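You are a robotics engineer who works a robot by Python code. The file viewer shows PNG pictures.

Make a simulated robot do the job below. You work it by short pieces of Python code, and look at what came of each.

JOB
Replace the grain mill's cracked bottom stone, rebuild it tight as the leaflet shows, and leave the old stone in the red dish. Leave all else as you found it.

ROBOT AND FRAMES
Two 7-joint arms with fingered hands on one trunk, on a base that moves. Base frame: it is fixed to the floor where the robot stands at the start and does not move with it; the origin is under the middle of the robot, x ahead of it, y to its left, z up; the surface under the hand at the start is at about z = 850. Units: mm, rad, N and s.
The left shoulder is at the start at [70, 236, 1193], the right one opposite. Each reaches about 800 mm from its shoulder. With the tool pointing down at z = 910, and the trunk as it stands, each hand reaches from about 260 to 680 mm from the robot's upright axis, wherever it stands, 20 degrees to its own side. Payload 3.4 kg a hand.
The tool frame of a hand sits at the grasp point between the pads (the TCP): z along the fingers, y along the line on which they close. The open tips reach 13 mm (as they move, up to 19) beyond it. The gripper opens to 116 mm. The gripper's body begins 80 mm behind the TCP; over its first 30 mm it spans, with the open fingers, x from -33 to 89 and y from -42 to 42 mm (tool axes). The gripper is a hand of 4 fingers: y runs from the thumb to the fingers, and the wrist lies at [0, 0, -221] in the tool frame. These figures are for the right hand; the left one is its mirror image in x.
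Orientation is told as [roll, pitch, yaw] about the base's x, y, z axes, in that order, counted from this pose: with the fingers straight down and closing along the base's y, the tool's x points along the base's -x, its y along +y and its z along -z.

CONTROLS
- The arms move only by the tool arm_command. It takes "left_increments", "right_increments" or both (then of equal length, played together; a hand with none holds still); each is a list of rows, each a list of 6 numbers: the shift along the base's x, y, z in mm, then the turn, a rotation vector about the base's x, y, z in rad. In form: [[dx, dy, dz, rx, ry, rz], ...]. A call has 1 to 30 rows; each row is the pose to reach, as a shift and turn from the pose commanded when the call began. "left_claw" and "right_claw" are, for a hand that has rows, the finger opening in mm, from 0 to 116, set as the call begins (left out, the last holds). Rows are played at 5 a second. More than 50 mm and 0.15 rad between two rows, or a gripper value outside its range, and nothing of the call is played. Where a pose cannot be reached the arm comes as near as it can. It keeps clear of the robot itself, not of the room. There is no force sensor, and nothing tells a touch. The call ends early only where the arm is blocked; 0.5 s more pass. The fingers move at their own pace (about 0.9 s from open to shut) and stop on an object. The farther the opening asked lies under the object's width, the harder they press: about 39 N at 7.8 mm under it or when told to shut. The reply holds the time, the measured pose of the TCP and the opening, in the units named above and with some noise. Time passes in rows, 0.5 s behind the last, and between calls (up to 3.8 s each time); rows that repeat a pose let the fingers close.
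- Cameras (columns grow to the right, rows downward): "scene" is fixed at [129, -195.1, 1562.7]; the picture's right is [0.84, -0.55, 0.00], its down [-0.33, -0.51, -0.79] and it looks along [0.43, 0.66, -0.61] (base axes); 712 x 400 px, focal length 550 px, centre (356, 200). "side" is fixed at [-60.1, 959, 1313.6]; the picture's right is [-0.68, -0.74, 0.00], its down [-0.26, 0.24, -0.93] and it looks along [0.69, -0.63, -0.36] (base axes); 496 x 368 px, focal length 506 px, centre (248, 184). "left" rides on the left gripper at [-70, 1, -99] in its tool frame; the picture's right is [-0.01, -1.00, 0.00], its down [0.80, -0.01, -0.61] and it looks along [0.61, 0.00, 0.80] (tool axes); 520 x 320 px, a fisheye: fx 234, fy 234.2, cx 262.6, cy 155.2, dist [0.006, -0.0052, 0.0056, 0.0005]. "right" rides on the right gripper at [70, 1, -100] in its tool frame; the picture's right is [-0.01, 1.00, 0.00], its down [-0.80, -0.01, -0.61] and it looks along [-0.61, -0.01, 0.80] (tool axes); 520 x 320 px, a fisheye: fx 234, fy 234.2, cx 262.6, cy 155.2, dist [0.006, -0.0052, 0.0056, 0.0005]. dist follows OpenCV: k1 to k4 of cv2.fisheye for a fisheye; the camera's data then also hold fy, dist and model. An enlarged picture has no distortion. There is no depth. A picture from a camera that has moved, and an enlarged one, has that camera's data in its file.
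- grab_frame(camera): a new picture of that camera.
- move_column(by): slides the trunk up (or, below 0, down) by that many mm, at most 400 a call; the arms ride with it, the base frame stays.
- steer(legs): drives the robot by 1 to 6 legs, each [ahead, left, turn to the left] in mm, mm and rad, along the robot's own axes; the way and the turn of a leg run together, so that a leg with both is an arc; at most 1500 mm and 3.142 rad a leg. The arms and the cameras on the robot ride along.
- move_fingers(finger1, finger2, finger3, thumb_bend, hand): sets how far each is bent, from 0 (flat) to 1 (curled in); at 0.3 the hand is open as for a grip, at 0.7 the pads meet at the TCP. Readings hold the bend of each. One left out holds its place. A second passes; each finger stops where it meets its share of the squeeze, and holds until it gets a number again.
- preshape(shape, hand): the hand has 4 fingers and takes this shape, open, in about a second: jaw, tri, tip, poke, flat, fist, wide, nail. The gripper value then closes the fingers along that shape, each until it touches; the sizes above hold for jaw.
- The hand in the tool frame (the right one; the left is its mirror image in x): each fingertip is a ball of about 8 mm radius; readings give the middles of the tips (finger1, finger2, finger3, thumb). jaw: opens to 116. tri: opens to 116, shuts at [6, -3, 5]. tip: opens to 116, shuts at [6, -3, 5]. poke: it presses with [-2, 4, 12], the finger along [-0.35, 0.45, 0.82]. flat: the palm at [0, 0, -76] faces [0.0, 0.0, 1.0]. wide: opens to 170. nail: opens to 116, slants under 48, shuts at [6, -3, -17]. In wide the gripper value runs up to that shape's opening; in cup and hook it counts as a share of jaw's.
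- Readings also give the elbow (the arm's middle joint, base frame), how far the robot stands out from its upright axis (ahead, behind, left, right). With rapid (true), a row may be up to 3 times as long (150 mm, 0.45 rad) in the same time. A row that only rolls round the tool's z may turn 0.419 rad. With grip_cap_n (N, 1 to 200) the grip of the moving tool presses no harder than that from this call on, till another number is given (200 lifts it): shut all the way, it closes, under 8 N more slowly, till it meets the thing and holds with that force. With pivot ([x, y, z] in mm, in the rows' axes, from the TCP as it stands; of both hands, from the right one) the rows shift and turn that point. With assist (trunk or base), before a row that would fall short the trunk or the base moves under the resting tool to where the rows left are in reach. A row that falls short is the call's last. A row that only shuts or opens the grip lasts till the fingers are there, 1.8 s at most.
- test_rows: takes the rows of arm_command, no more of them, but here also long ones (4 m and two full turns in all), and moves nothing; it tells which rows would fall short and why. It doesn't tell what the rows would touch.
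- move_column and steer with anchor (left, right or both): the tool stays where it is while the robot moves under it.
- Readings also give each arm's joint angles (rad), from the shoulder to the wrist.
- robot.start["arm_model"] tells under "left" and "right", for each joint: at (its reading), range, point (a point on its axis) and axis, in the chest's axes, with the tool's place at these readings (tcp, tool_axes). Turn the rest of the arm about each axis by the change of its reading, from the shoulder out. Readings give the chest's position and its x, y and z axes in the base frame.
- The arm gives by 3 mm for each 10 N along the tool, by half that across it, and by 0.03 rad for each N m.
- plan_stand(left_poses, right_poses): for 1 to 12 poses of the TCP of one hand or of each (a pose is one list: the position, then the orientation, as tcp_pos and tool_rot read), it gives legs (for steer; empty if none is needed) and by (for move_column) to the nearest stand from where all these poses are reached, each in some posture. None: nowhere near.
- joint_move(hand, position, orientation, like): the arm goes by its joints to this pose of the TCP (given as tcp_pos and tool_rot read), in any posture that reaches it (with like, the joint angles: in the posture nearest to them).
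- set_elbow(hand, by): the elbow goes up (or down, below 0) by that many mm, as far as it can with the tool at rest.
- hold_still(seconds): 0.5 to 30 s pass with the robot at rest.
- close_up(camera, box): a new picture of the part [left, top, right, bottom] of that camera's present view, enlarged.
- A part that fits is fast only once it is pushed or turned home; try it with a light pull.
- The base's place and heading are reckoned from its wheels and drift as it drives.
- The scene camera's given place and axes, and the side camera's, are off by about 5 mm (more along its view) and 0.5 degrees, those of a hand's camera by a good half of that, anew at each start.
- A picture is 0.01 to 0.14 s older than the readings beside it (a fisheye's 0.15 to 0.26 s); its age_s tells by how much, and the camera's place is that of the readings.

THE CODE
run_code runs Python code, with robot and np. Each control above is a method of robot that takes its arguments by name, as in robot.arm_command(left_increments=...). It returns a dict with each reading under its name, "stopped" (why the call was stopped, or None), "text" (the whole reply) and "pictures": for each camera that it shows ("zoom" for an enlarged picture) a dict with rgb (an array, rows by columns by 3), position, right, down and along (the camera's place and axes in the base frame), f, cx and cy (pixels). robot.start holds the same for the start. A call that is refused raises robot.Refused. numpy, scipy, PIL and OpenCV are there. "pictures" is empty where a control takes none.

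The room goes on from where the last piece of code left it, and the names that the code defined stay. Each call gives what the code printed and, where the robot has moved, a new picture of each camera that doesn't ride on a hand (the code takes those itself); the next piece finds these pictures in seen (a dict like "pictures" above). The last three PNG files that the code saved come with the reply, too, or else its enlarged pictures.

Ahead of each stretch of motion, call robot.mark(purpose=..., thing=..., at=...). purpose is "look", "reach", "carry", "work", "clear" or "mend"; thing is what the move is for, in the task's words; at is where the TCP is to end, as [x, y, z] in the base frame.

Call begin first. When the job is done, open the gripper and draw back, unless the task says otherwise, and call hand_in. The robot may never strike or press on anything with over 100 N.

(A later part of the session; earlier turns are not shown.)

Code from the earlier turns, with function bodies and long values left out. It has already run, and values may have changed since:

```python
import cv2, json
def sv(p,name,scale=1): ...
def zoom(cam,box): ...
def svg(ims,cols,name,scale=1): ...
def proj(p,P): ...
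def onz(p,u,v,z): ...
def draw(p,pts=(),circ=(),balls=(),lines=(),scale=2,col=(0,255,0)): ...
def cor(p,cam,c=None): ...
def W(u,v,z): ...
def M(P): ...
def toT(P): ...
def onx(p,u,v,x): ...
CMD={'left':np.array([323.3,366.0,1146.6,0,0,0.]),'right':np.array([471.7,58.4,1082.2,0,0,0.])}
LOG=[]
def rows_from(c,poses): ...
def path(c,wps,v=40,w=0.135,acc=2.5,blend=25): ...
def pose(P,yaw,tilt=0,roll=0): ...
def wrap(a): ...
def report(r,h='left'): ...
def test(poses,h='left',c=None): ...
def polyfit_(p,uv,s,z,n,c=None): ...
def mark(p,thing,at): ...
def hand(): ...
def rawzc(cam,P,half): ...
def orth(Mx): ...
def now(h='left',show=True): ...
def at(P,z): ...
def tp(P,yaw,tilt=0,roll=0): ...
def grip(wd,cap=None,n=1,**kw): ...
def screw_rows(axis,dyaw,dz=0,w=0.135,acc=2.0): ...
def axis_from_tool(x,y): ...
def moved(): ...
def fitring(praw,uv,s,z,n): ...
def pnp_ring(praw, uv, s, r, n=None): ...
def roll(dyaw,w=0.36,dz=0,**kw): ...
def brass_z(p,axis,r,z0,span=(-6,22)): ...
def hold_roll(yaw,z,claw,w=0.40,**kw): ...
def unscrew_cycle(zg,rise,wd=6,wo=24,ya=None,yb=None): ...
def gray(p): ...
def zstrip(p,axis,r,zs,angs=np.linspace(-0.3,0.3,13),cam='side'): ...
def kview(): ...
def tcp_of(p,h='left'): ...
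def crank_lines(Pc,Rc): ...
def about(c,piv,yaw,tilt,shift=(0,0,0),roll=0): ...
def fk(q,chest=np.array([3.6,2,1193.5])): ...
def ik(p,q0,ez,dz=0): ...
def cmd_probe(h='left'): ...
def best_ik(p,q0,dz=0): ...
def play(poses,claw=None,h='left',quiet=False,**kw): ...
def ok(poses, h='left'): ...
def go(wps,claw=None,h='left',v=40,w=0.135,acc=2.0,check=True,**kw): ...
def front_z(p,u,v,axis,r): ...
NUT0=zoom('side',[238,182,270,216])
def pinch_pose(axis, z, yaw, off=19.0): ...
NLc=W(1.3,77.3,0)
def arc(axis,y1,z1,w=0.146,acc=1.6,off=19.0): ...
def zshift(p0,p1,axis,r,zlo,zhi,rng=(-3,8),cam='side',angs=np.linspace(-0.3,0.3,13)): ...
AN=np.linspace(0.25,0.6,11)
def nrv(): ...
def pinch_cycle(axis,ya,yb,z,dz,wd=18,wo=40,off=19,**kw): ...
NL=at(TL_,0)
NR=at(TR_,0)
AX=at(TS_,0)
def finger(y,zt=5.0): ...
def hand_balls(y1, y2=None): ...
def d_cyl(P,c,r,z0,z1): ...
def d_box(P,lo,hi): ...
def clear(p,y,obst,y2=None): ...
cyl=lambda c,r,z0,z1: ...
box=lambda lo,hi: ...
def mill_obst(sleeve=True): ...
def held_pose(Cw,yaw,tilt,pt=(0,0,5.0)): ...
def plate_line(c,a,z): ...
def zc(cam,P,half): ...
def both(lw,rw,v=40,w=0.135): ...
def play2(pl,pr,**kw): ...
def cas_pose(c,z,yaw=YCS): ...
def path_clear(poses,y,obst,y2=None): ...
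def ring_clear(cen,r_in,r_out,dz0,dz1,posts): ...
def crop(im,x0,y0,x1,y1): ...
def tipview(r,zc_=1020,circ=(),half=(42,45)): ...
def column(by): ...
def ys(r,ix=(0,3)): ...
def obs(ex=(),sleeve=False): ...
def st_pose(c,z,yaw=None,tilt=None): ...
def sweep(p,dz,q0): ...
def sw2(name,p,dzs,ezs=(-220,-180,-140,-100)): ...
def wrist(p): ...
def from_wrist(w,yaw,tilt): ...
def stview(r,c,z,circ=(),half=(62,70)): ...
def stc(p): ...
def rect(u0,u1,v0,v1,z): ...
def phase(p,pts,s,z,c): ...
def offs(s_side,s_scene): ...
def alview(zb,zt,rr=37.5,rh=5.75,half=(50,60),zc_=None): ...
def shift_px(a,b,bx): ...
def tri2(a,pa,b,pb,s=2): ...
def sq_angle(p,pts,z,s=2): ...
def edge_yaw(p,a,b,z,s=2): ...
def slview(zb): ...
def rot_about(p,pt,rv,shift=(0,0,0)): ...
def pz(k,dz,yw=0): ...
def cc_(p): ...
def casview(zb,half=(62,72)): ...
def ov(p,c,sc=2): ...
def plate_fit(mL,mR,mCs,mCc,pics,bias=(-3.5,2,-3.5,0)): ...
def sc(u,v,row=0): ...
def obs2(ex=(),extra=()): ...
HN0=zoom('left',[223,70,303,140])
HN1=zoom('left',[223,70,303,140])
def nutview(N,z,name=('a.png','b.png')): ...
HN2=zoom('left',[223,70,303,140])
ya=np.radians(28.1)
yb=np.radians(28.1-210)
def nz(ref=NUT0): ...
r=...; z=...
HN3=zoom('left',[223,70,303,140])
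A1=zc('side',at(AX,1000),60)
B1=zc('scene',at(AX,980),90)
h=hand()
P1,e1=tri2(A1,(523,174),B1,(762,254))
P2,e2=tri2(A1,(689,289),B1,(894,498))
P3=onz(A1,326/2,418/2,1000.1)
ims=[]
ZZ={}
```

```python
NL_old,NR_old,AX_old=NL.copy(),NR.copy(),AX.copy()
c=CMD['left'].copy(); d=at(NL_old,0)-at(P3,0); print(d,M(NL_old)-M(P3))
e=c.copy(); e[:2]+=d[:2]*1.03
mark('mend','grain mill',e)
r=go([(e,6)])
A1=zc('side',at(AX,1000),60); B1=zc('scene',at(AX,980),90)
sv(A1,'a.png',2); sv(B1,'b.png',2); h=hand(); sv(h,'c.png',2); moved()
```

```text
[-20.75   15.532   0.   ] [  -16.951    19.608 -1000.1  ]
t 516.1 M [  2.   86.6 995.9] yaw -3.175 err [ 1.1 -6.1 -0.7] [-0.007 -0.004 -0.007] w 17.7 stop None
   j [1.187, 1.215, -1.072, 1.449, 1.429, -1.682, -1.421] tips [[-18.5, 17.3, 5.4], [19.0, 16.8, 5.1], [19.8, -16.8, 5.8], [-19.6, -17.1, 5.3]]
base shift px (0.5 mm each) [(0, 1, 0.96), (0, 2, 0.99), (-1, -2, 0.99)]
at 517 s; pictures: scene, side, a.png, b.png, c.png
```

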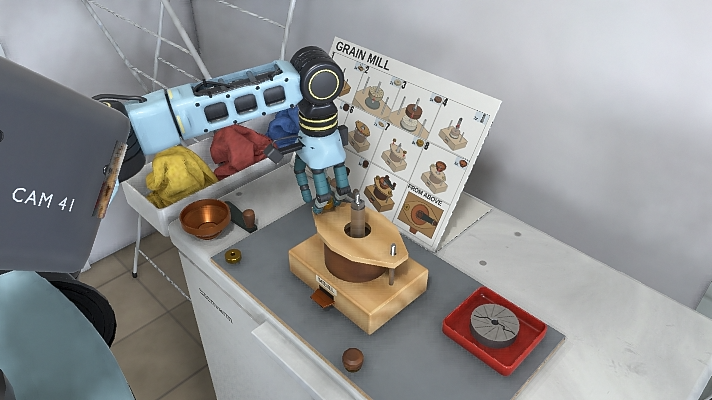

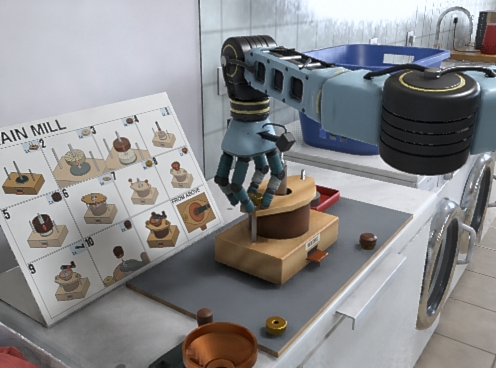

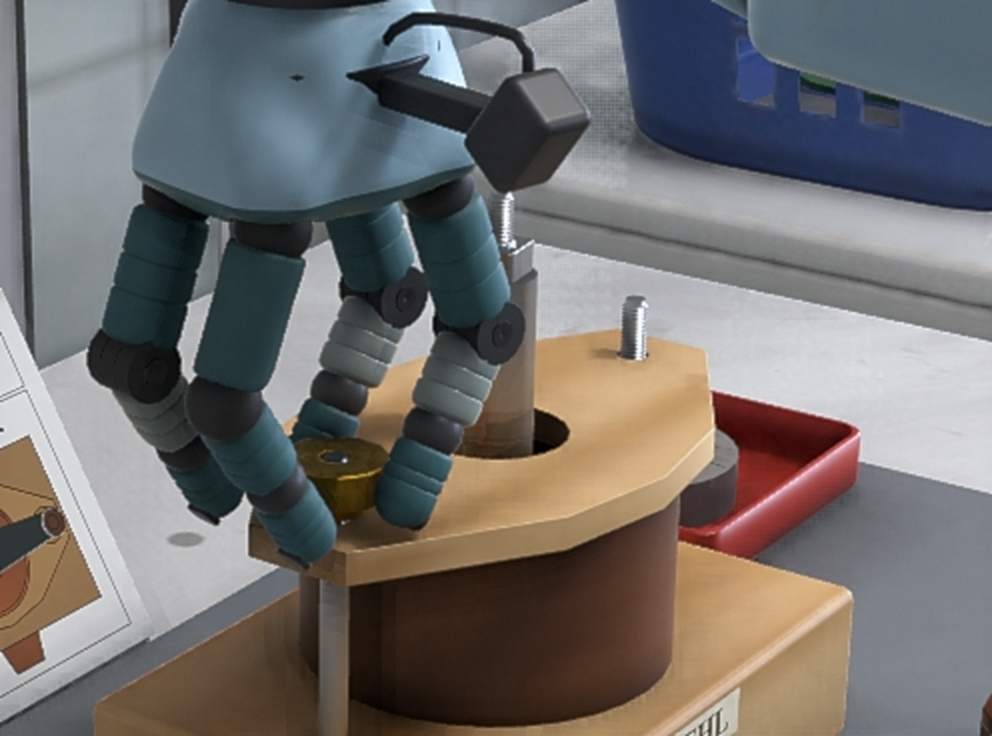

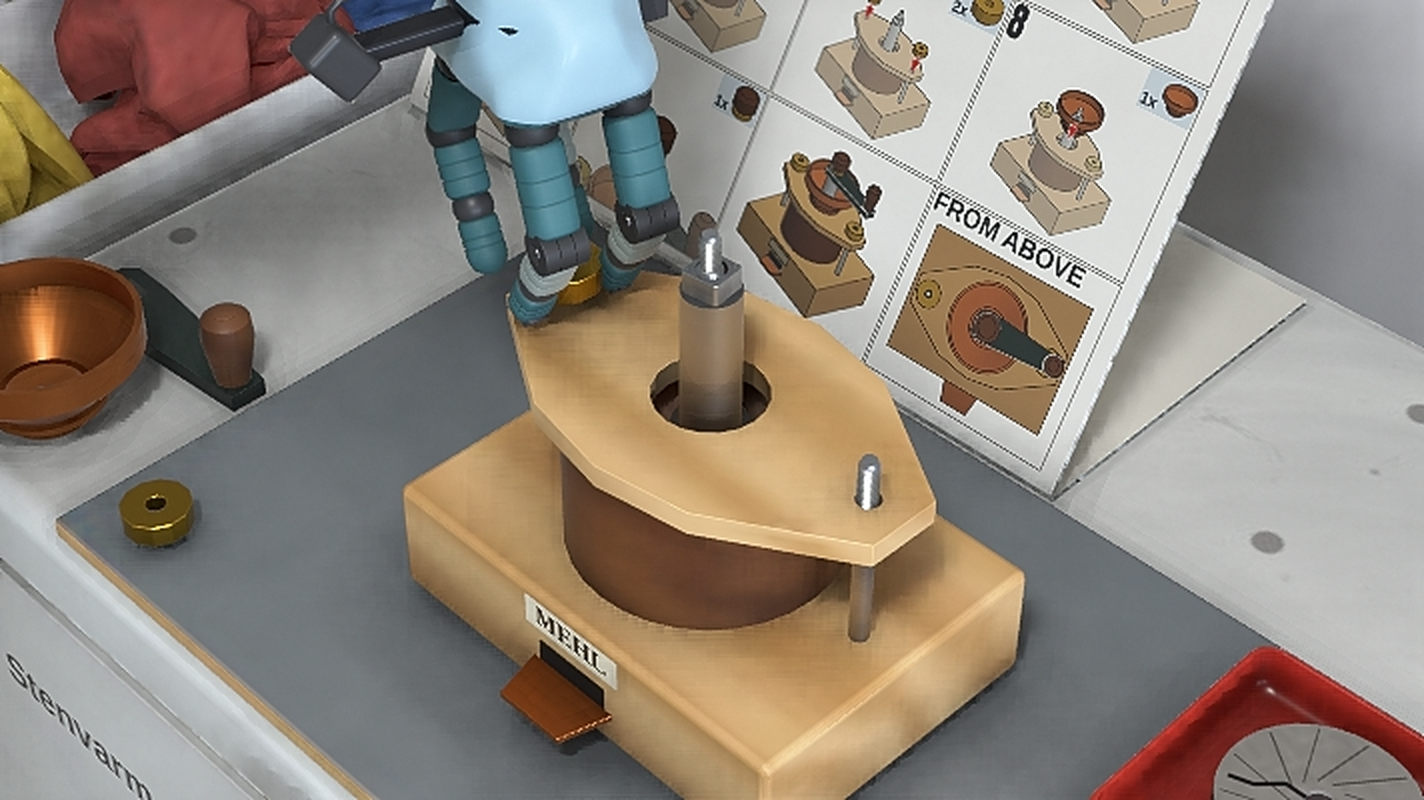

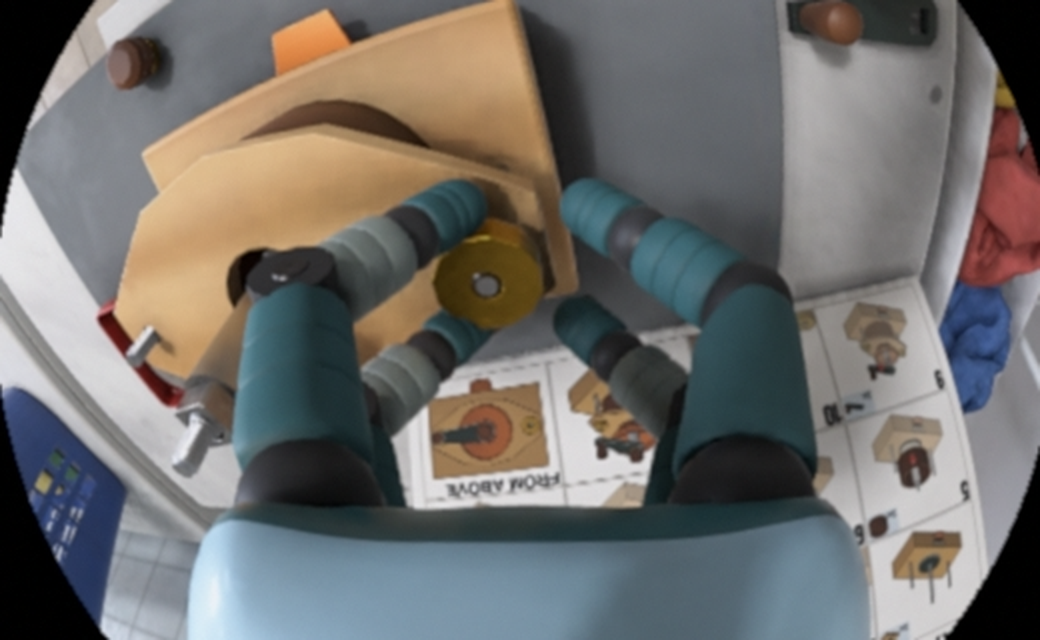

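```python
def millview(name='a.png',Ps=None):
    global ZZ
    ims=[];ZZ={}
    for nm,P in (Ps or (('ax',at(AX,1053.5)),('R',at(NR,1000.1)),('L',at(NL,1000.1)))):
        for cam in ('side','scene'):
            p=zc(cam,P,12); ZZ[nm,cam]=p
            im=draw(p,circ=[(P,3)],scale=1)
            if cam=='scene': im=im[16:384,108:604]
            ims.append(im)
    svg(ims,2,name)
millview()
hz=zoom('left',[204,103,284,183]); sv(hz,'b.png',2)
```

```text
at 517 s; pictures: a.png, b.png
```

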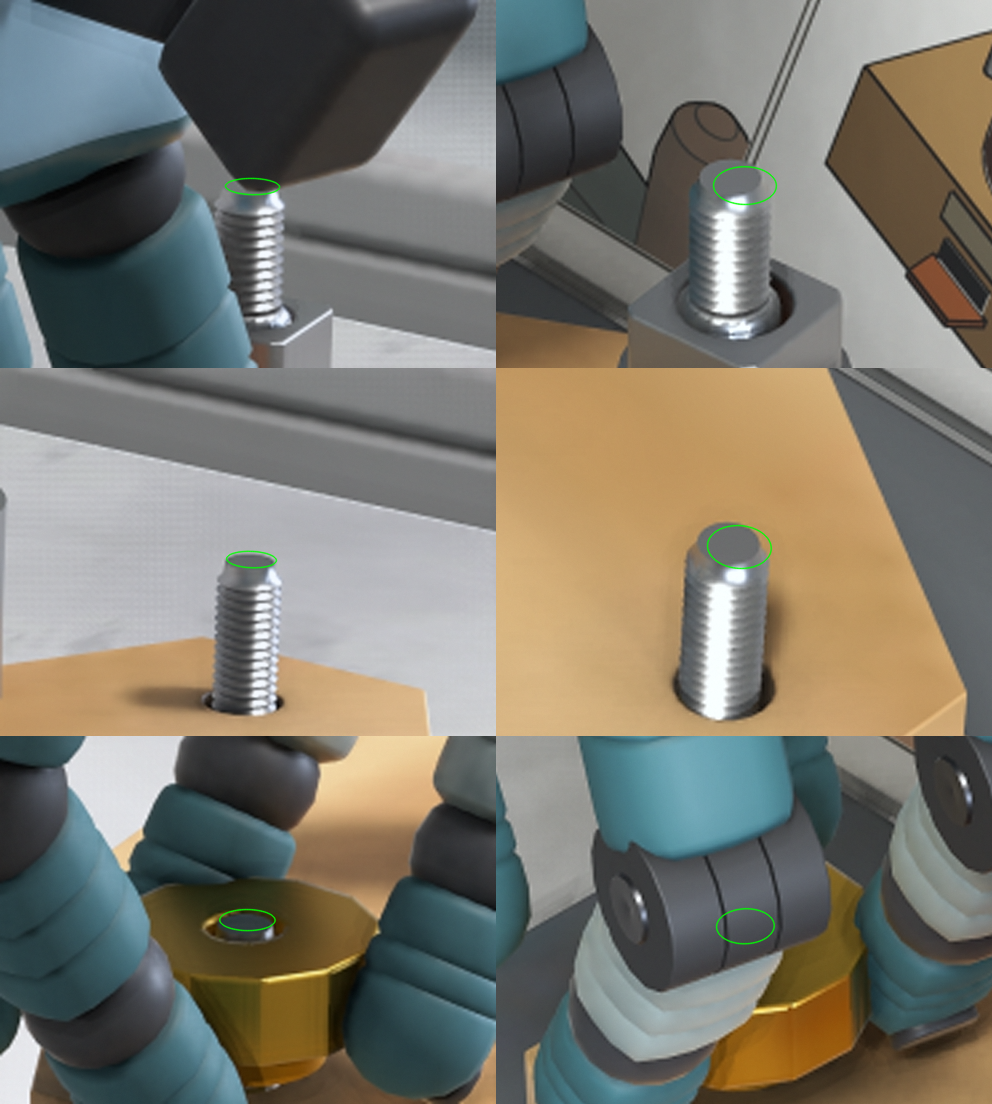

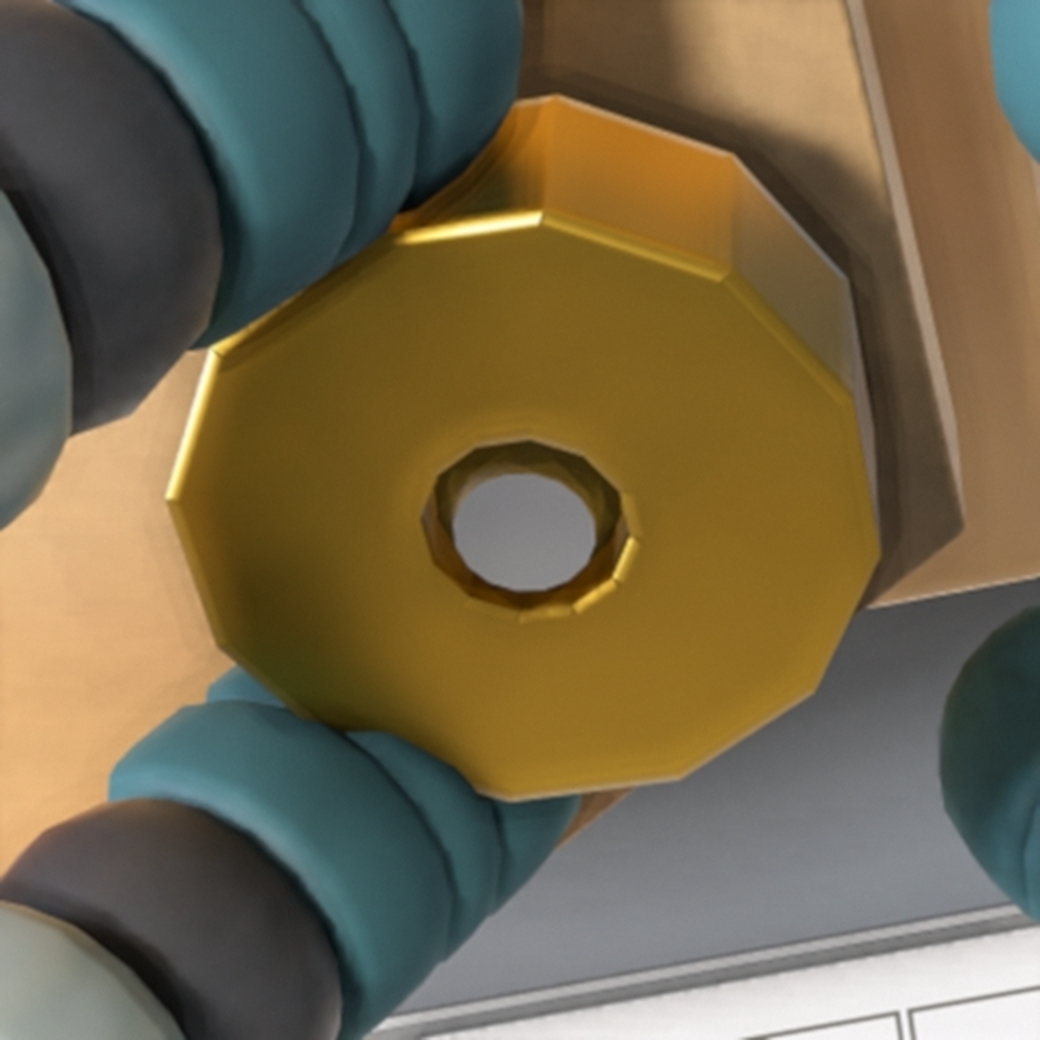

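```python
def sc1(u,v,row): return (u-496+108, v-368*row+16)
Pa,e1=tri2(ZZ['ax','side'],(251,186),ZZ['ax','scene'],sc1(730,180,0),s=1)
Pr,e2=tri2(ZZ['R','side'],(250,560-368),ZZ['R','scene'],sc1(729,544,1),s=1)
print(M(Pa),e1,M(Pr),e2, M(2*Pa-Pr), M(onz(ZZ['L','side'],246,921-736,1000.1)))
from scipy.optimize import minimize
from scipy.ndimage import gaussian_filter, map_coordinates
def edgefit(p,frame,c0,r=14.9,n=12,span=3.0,freez=True,sig=1.5):
    """p: corrected picture; frame=(origin,R) ; c0=(x,y,z) in that frame; returns x,y,z,vertex angle(deg in frame)"""
    O,Rm=frame; im=p['rgb'].astype(np.float32)
    G=[(gaussian_filter(im[...,k],sig,order=(0,1)),gaussian_filter(im[...,k],sig,order=(1,0))) for k in range(3)]
    s=np.linspace(0.15,0.85,8)
    def pts(x):
        a=np.radians(x[3])+np.arange(n+1)*2*np.pi/n
        V=np.c_[x[0]+r*np.cos(a),x[1]+r*np.sin(a),np.full(n+1,x[2])]@Rm.T+O
        return proj(p,V)-0.5
    def score(x):
        q=pts(x); e=q[1:]-q[:-1]; nn=np.c_[-e[:,1],e[:,0]]/np.linalg.norm(e,axis=1)[:,None]
        Q=q[:-1,None]+s[None,:,None]*e[:,None]; co=[Q[...,1].ravel(),Q[...,0].ravel()]; t=0
        for gx,gy in G:
            t=t+((map_coordinates(gx,co,order=1).reshape(n,-1)*nn[:,:1]+map_coordinates(gy,co,order=1).reshape(n,-1)*nn[:,1:]).mean(1))**2
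        return -np.sum(np.minimum(t,60.0)**0.3)
    cand=[(score([c0[0]+dx,c0[1]+dy,c0[2],a]),dx,dy,a) for dx in np.arange(-span,span+.1,.4) for dy in np.arange(-span,span+.1,.4) for a in np.arange(0,360/n,3.0)]
    cand.sort(); best=None
    for sc_,dx,dy,a in cand[:5]:
        x0=np.array([c0[0]+dx,c0[1]+dy,c0[2],a])
        f=minimize((lambda x:score(x)) if freez else (lambda x:score([x[0],x[1],c0[2],x[3]])),x0,method='Nelder-Mead',options=dict(initial_simplex=np.vstack([x0,x0+np.diag([.25,.25,.8,1.5])]),xatol=.02,fatol=1e-3))
        if best is None or f.fun<best.fun: best=f
    x=best.x.copy()
    if not freez: x[2]=c0[2]
    q=pts(x); o=cv2.resize(p['rgb'],None,fx=2,fy=2,interpolation=cv2.INTER_CUBIC).copy()
    cv2.polylines(o,[np.round((q+0.25)*2*16).astype(np.int32)],False,(0,255,0),1,cv2.LINE_AA,4)
    return x,-best.fun,o
def nut_in_hand(hz,c0,**kw):
    return edgefit(cor(hz,'left'),tcp_of(hz),c0,**kw)
import time; t0=time.time()
x,s_,o=nut_in_hand(hz,(1,9,-3),freez=False); print(x.round(2),s_,time.time()-t0)
sv({'rgb':o},'a.png')
for im_ in (HN1,HN2):
    x,s_,o=nut_in_hand(im_,(-19,0,-0.5),freez=False,span=2); print(x.round(2),s_)
sv({'rgb':o},'b.png')
```

```text
[  -2.9      0.283 1053.936] 0.19841791556067545 [  -4.117  -77.586 1000.287] 0.2371971894853463 [  -1.683   78.151 1107.585] [  -0.76    77.272 1000.1  ]
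[-0.62  9.48 -3.   -0.26] 38.61032140689479 1.1817562580108643
[-19.06  -0.03  -0.5   11.28] 32.55669079389896
[-19.18  -0.46  -0.5   20.28] 30.88391484833636
at 517 s; pictures: a.png, b.png
```

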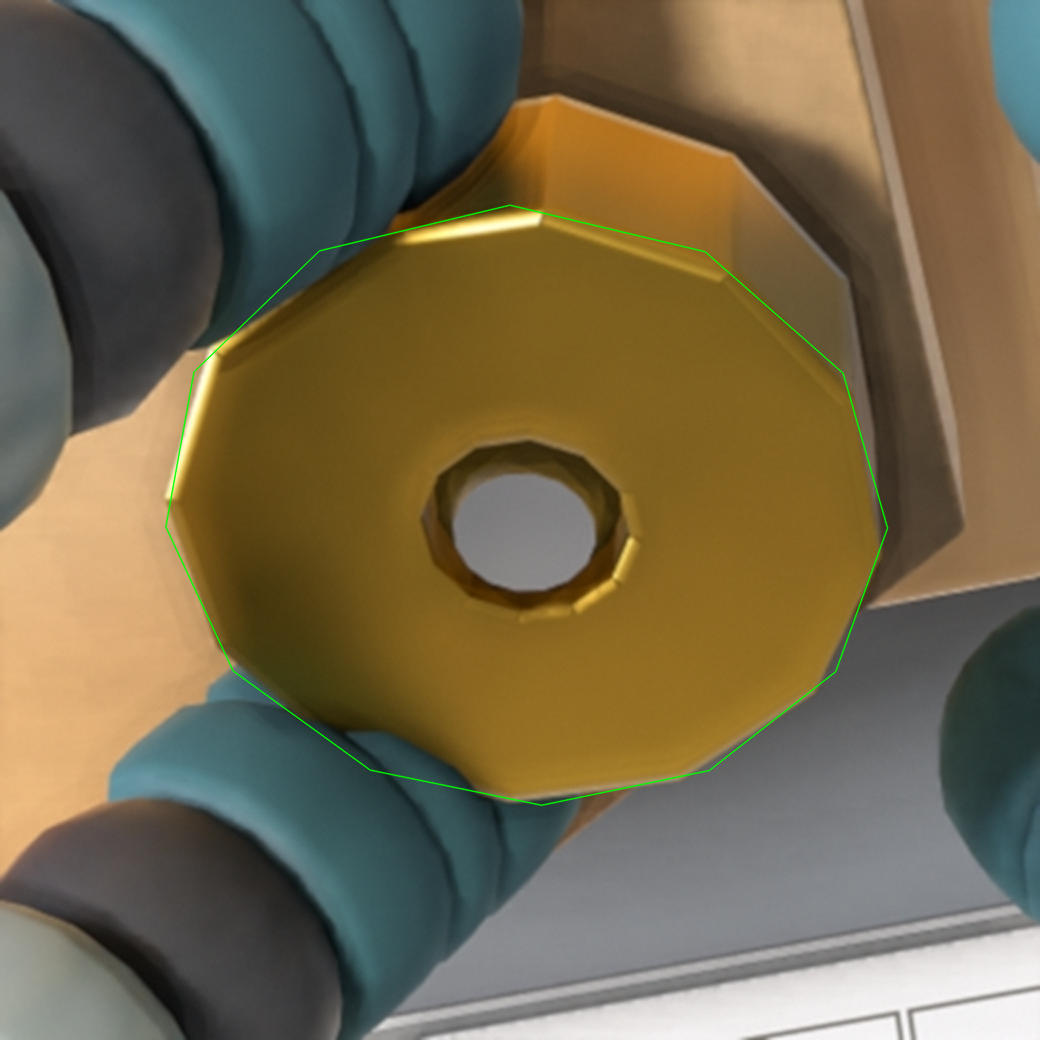

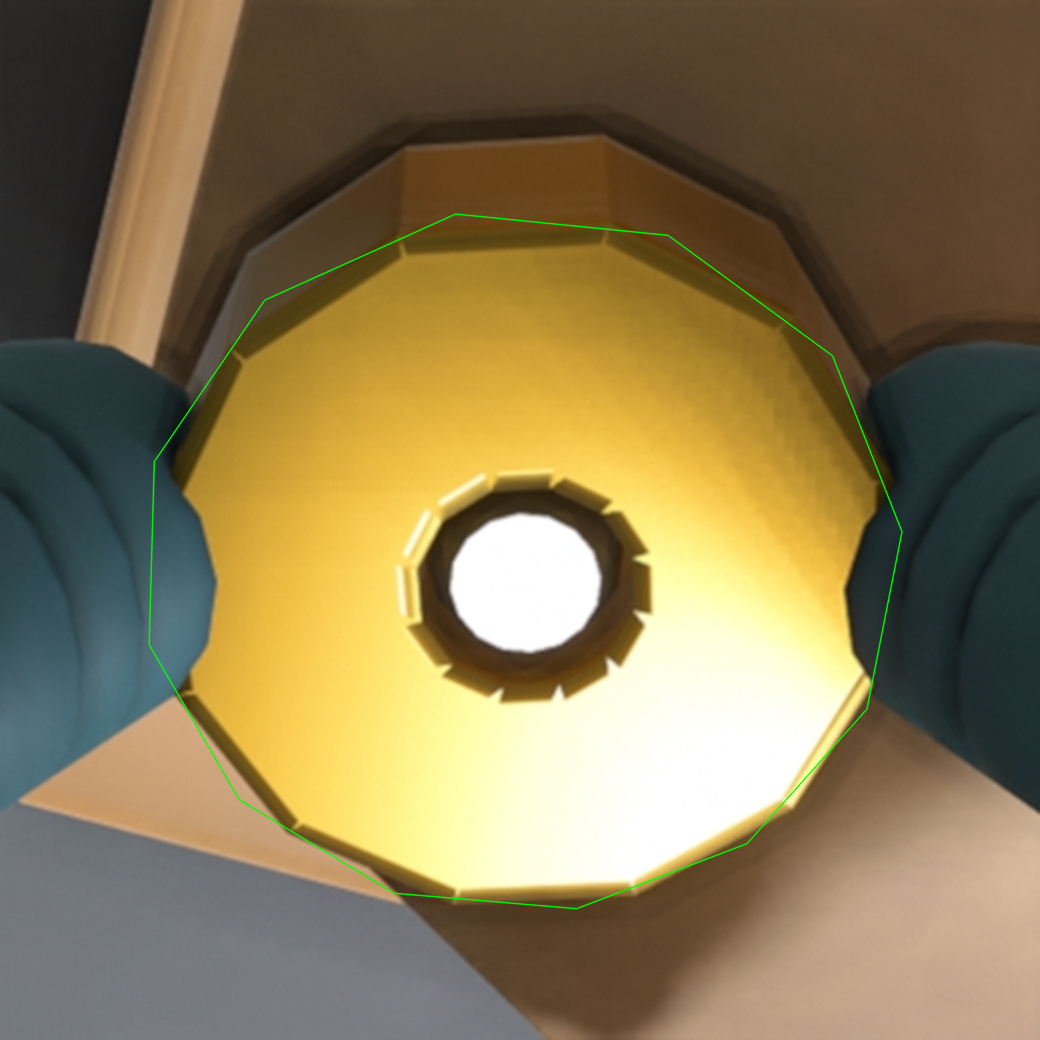

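```python
outs=[]
for im_,c0 in ((hz,(0,9,-3)),(HN1,(-19,0,-0.5)),(HN2,(-19,0,-0.5)),(HN0,(-19,1,-0.5))):
    res=[]
    for r_ in (14.3,14.45,14.6,14.75):
        x,s_,o=nut_in_hand(im_,c0,freez=False,span=1.6,r=r_); res.append((s_,r_,x,o)); print(r_,x.round(2),round(s_,1))
    outs.append(max(res,key=lambda t:t[0])[3]); print()
svg(outs,2,'a.png',0.75)
```

```text
14.3 [-0.42  9.48 -3.    2.64] 33.7
14.45 [-0.57  9.32 -3.    3.36] 38.4
14.6 [-0.36  9.21 -3.    3.91] 39.3
14.75 [-0.35  9.35 -3.    2.11] 39.6

14.3 [-18.75  -0.    -0.5    3.  ] 41.0
14.45 [-18.65  -0.23  -0.5   26.98] 40.1
14.6 [-18.62   0.06  -0.5    6.36] 38.9
14.75 [-18.62   0.06  -0.5   21.06] 36.3

14.3 [-18.82  -0.77  -0.5    3.99] 40.9
14.45 [-18.73  -0.8   -0.5    0.77] 39.8
14.6 [-18.72  -0.49  -0.5   20.99] 38.5
14.75 [-18.59  -0.54  -0.5   28.25] 36.0

14.3 [-18.27   0.67  -0.5    4.31] 32.8
14.45 [-19.13   1.11  -0.5   10.88] 35.7
14.6 [-19.03   1.23  -0.5   10.62] 36.0
14.75 [-18.93   1.11  -0.5    9.58] 35.4
at 517 s; pictures: a.png
```

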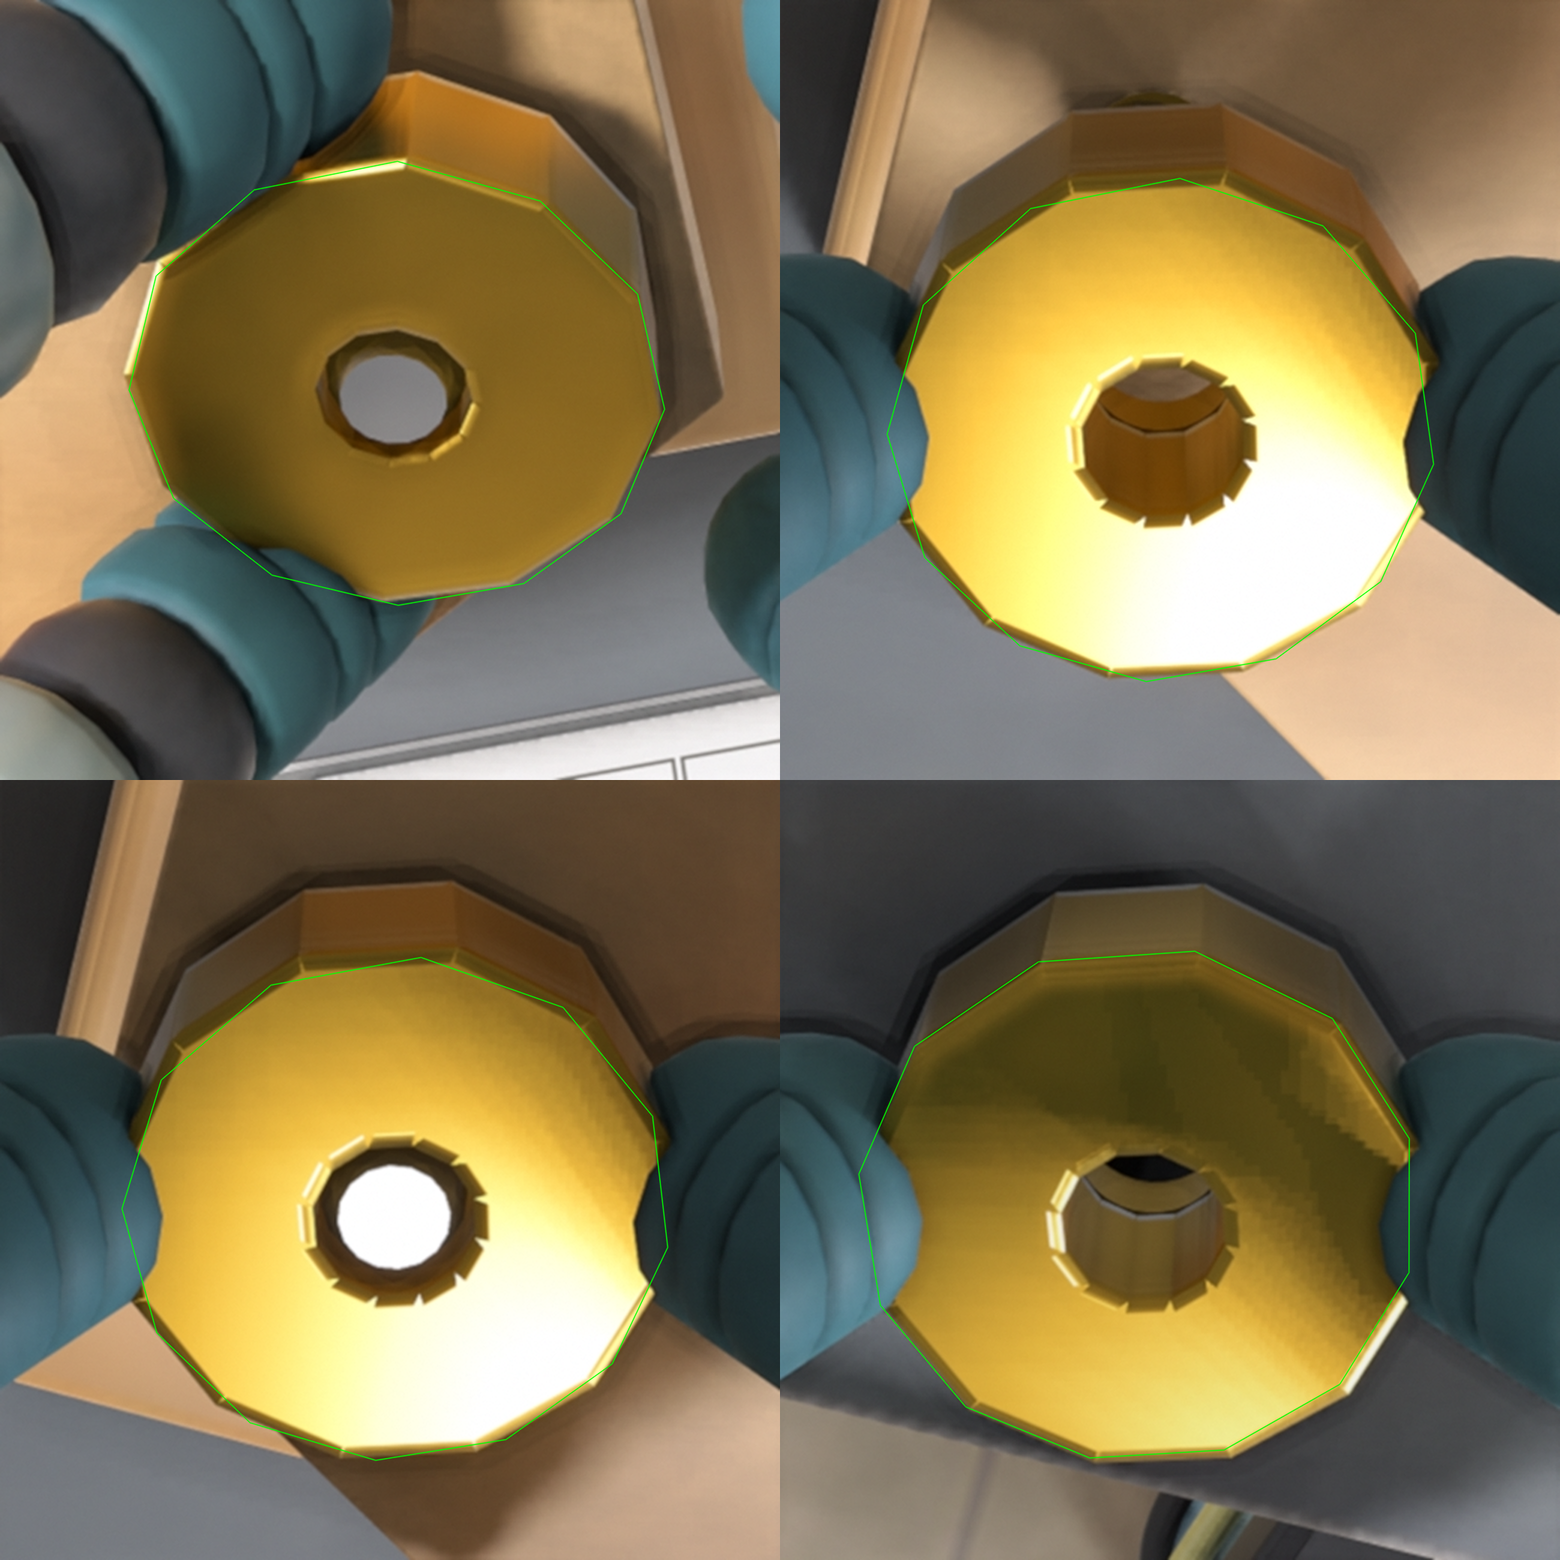

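```python
def rectify(p,frame,c,half=19,res=0.08):
    O,Rm=frame; g=np.arange(-half,half,res); X,Y=np.meshgrid(g,g)
    V=np.c_[X.ravel()+c[0],Y.ravel()+c[1],np.full(X.size,c[2])]@Rm.T+O
    uv=(proj(p,V)-0.5).astype(np.float32)
    return cv2.remap(p['rgb'].astype(np.float32),uv[:,0].reshape(X.shape),uv[:,1].reshape(X.shape),cv2.INTER_CUBIC),X,Y
def flats(p,frame,c,r0=13.0,r1=15.3,n=12):
    im,X,Y=rectify(p,frame,c,half=r1+3); rr=np.hypot(X,Y)
    gx=np.stack([gaussian_filter(im[...,k],2,order=(0,1)) for k in range(3)],-1); gy=np.stack([gaussian_filter(im[...,k],2,order=(1,0)) for k in range(3)],-1)
    J=((gx+1j*gy)**2).sum(-1); mag=np.sqrt(np.abs(J)); th=np.angle(J)/2
    rad=np.abs(np.cos(th-np.arctan2(Y,X)))>np.cos(np.pi/n*1.25)
    m=(rr>r0)&(rr<r1)&rad; w=np.clip(mag-1.0,0,6)[m]**1.5
    zz=(w*np.exp(1j*n*th[m])).sum()/w.sum()
    return np.degrees(np.angle(zz))/n,abs(zz)
def nutfit(hz,c0,span=2.4,r=14.55,n=12):
    p=cor(hz,'left'); fr=tcp_of(hz)
    x,s_,o=edgefit(p,fr,c0,r=r,n=n,span=span,freez=False)
    a,q=flats(p,fr,x[:3],r0=r-1.5,r1=r+0.75,n=n)
    return x[:2],a,q     # a = direction of the flats' normals in the tool frame (deg); base angle = yaw - a
for im_,c0 in ((hz,(0,9,-3)),(HN0,(-19,1,-0.5)),(HN1,(-19,0,-0.5)),(HN2,(-19,0,-0.5))):
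    x,a,q=nutfit(im_,c0); print(x.round(2),round(a,1),round(q,2))
AX=at(Pa,0); NR=at(Pr,0); NL=at(2*AX-NR,0)*0.5+0.5*at(onz(ZZ['L','side'],246,921-736,1000.1),0)
print(M(AX),M(NR),M(NL))
```

```text
[-0.25  9.3 ] -9.2 0.68
[-19.2    1.07] -3.1 0.64
[-18.53  -0.24] -3.3 0.77
[-18.68  -0.43] -3.6 0.72
[-2.9    0.283  0.   ] [ -4.117 -77.586   0.   ] [-1.221 77.711  0.   ]
at 517 s; pictures: none, as the robot has not moved
```

```python
OBN=[o for o in obs2(('nutL',)) if o[0] not in ('studL','plate','cas','base')]
for yw in (60,50,45,40,30,10,-170,-182,-190,-200,-210):
    p=pinch_pose(NL,998,np.radians(yw))
    print(yw,clear(p,28,OBN)[:2],clear(p,19,OBN,6)[:1])
print(robot.start['arm_model']['left'])
```

```text
60 [(-2.7, 'sleeve', 'prox'), (4.0, 'spindle', 'prox')] [(2.8, 'sleeve', 'prox')]
50 [(-7.5, 'sleeve', 'prox'), (-0.8, 'spindle', 'prox')] [(4.4, 'sleeve', 'prox')]
45 [(-6.7, 'sleeve', 'prox'), (-0.0, 'spindle', 'prox')] [(6.8, 'sleeve', 'prox')]
40 [(-4.1, 'sleeve', 'prox'), (2.6, 'spindle', 'prox')] [(9.8, 'sleeve', 'prox')]
30 [(4.6, 'sleeve', 'prox'), (11.3, 'spindle', 'prox')] [(15.4, 'sleeve', 'prox')]
10 [(5.6, 'sleeve', 'prox'), (12.3, 'spindle', 'prox')] [(10.4, 'sleeve', 'prox')]
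-170 [(5.6, 'sleeve', 'prox'), (12.3, 'spindle', 'prox')] [(10.4, 'sleeve', 'prox')]
-182 [(8.8, 'sleeve', 'prox'), (15.5, 'spindle', 'prox')] [(12.9, 'sleeve', 'prox')]
-190 [(2.5, 'sleeve', 'prox'), (9.2, 'spindle', 'prox')] [(15.6, 'sleeve', 'prox')]
-200 [(-5.4, 'sleeve', 'prox'), (1.3, 'spindle', 'prox')] [(8.4, 'sleeve', 'prox')]
-210 [(-7.1, 'sleeve', 'prox'), (-0.4, 'spindle', 'prox')] [(3.7, 'sleeve', 'prox')]
{'at': [0.40439, 1.79594, 0.10716, 2.12616, 2.03942, -1.88077, 2.16613], 'range': [[-1.15192, 2.96706], [-0.40143, 2.56563], [-2.56563, 2.56563], [0.03491, 2.51327], [-2.86234, 2.86234], [-2.00713, 2.00713], [-3.00197, 3.00197]], 'point': [[67.2, 167.2, 0.5], [67.2, 234.1, 0.6], [60.0, 314.1, 17.6], [68.1, 499.9, 71.2], [155.6, 471.3, 113.4], [318.1, 361.0, 176.7], [318.3, 361.1, 121.7]], 'axis': [[0.0, -1.0, -0.0017], [0.9184, -0.0007, 0.3955], [0.0883, -0.9744, -0.2067], [0.4816, 0.2234, -0.8474], [-0.7875, 0.5347, -0.3065], [-0.5607, -0.828, -0.004], [-0.0036, -0.0024, 1.0]], 'slides': [False, False, False, False, False, False, False], 'tcp': [318.9, 361.5, -44.8], 'tool_axes': [[-1.0, 0.0, -0.0036], [-0.0001, 1.0, 0.0024], [0.0036, 0.0024, -1.0]]}
at 517 s; pictures: none, as the robot has not moved
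```

```python
NLc=NL+(NLc-NL_old)
c=CMD['left'].copy()
zN=998.6
p1=pinch_pose(NLc,zN,c[5])
pp=[c]+path(c,[(p1,10)],acc=1.5)
sav=CMD['left'].copy(); CMD['left']=p1.copy(); pp+=arc(NLc,np.radians(10.0),zN,w=0.3); CMD['left']=sav
print(len(pp),path_clear(pp,28,OBN)[:2])
mark('reach','brass nut',pp[-1])
r=play(pp,claw=41,rapid=True)
def nutchk(ztop,name='a.png',off=19):
    hz=zoom('left',[223,70,303,140] if off>0 else [225,135,301,205]); Pn,Rn=tcp_of(hz)
    zt_=float(np.clip(CMD['left'][2]+0.8-ztop,-4,4))
    x,a,q=nutfit(hz,(-off,0,zt_),span=3.2)
    print('nut in tool',x.round(2),'flats %.1f'%a,'q %.2f'%q,'-> base flats %.1f'%((np.degrees(CMD['left'][5])-a)%30))
    if name: sv(hz,name,2)
    return x,a,q
x,a,q=nutchk(999.2)
a_,b_=nutview(NL,999.2,('b.png','c.png'))
```

```text
19 [(6.0, 'sleeve', 'prox'), (12.7, 'spindle', 'prox')]
t 521.4 M [-20.6  77.2 998.8] yaw 0.175 err [-2.1 -2.1  0.2] [0.001 0.006 0.003] w 41.4 stop None
   j [1.173, 1.264, -1.065, 1.573, 1.45, -1.7, 2.018] tips [[-18.6, 29.3, 4.5], [18.7, 28.7, 4.3], [19.4, -29.4, 5.1], [-19.5, -28.8, 5.0]]
nut in tool [-19.76   1.76] flats 13.4 q 0.66 -> base flats 26.6
at 521 s; pictures: scene, side, a.png, b.png, c.png
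```

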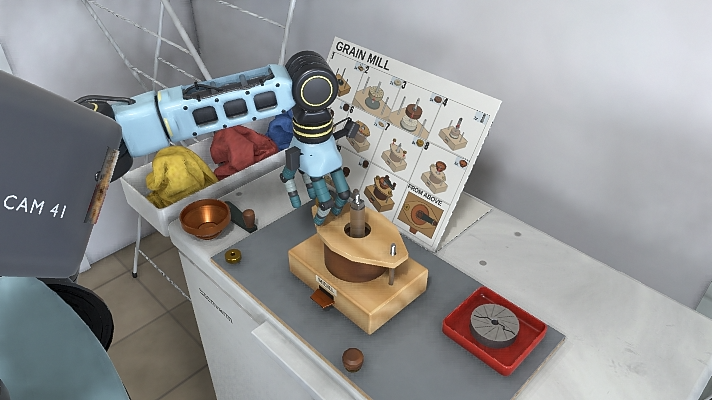

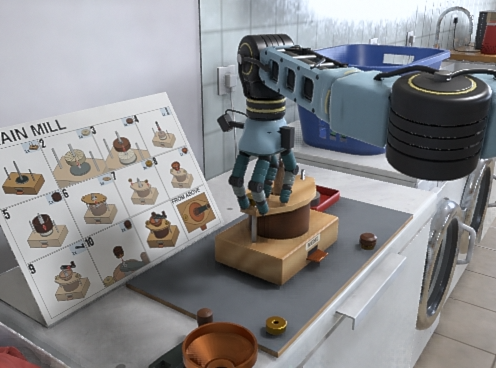

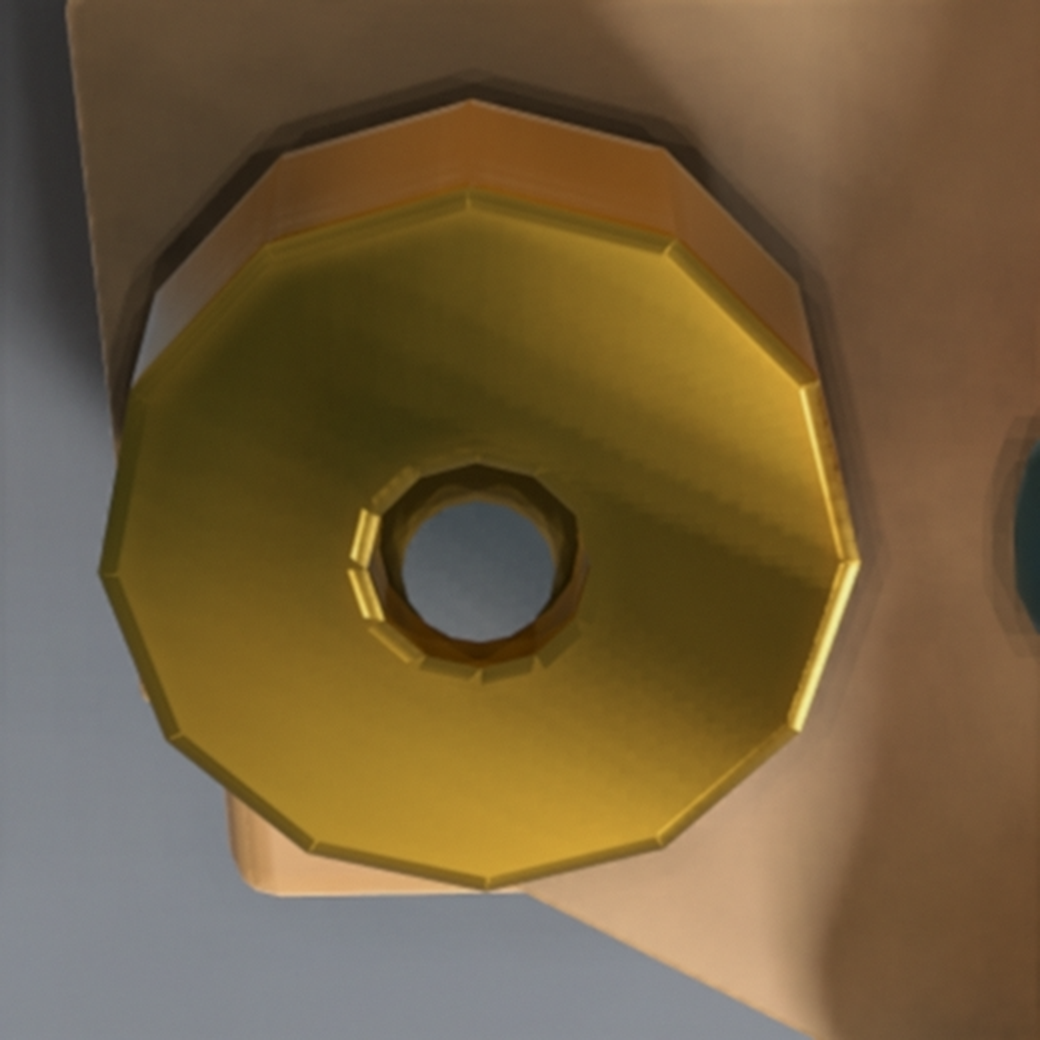

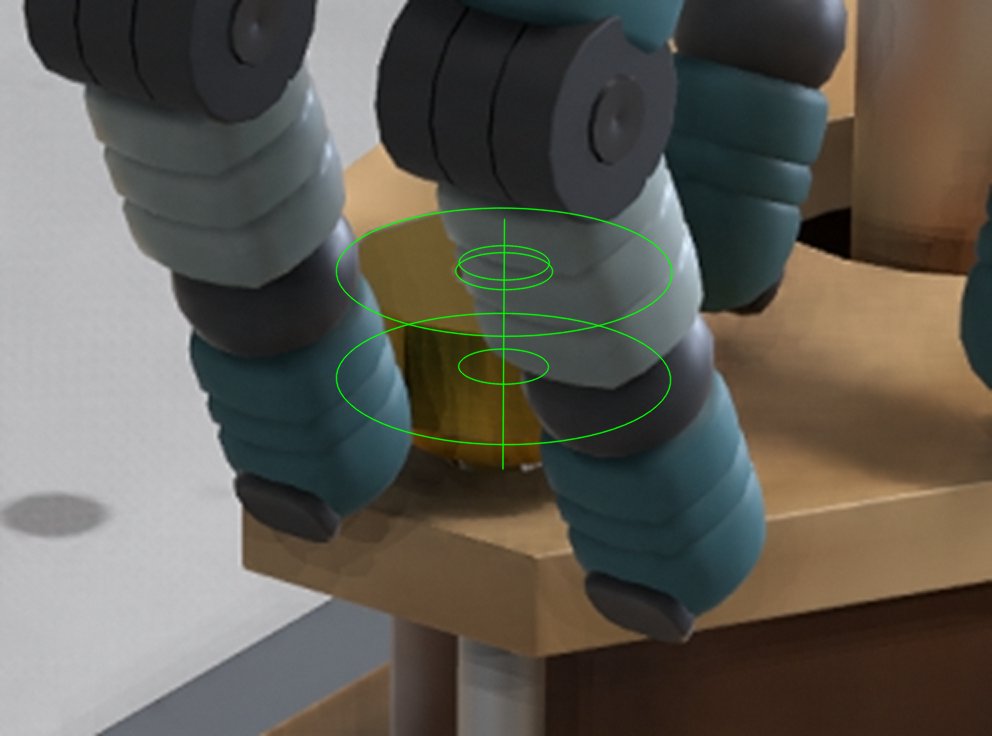

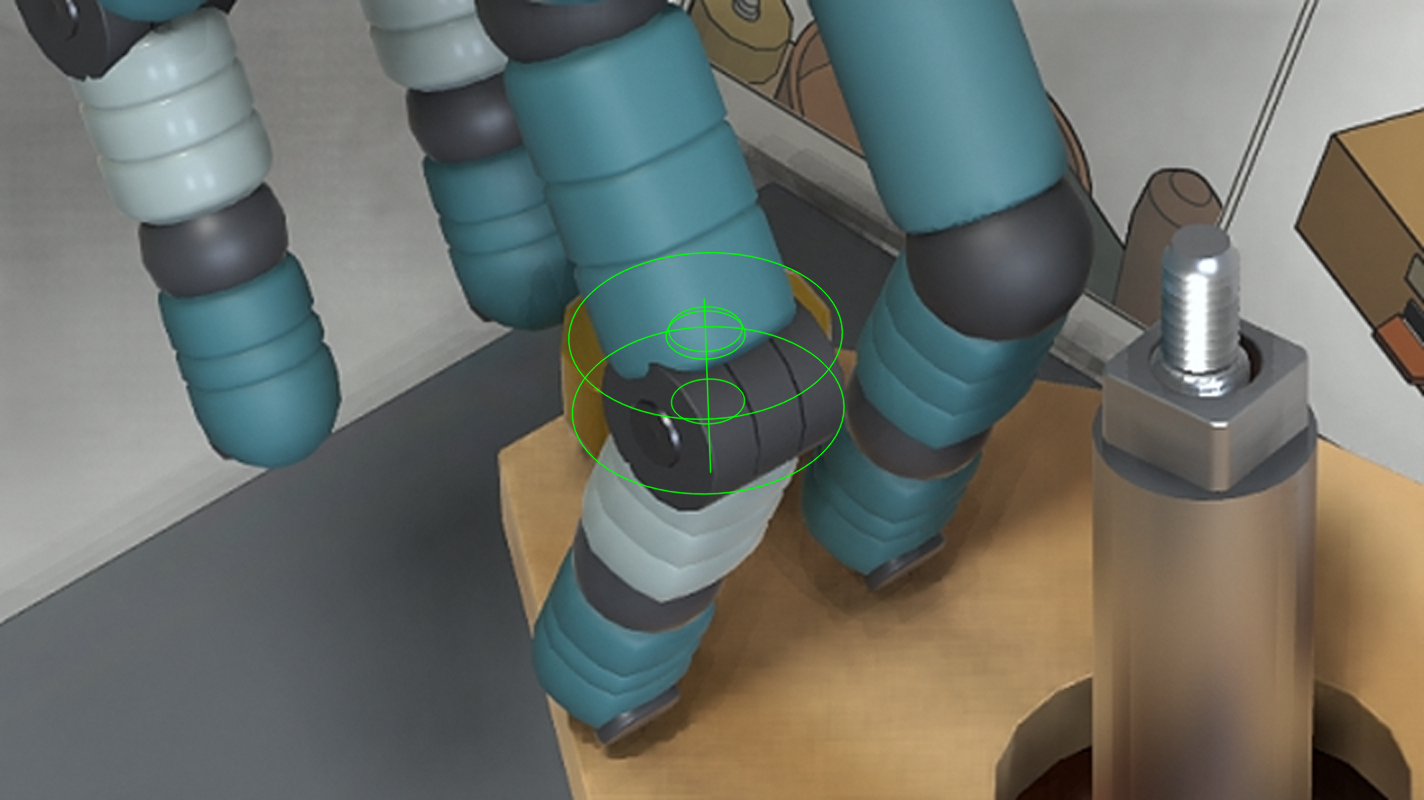

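```python
def arc_from(p0,axis,y1,z1,**kw):
    sav=CMD['left'].copy(); CMD['left']=np.array(p0).copy()
    try: return arc(axis,y1,z1,**kw)
    finally: CMD['left']=sav
NLs=NLc+np.array([0.64,2.14,0]); NLc=NLc+np.array([0.4,1.0,0])
r=play(arc(NLs,np.radians(28.6),zN,w=0.14),quiet=True)
x,a,q=nutchk(999.2)
```

```text
nut in tool [-18.22  -1.2 ] flats 2.3 q 0.76 -> base flats 26.3
at 523 s; pictures: scene, side, a.png
```

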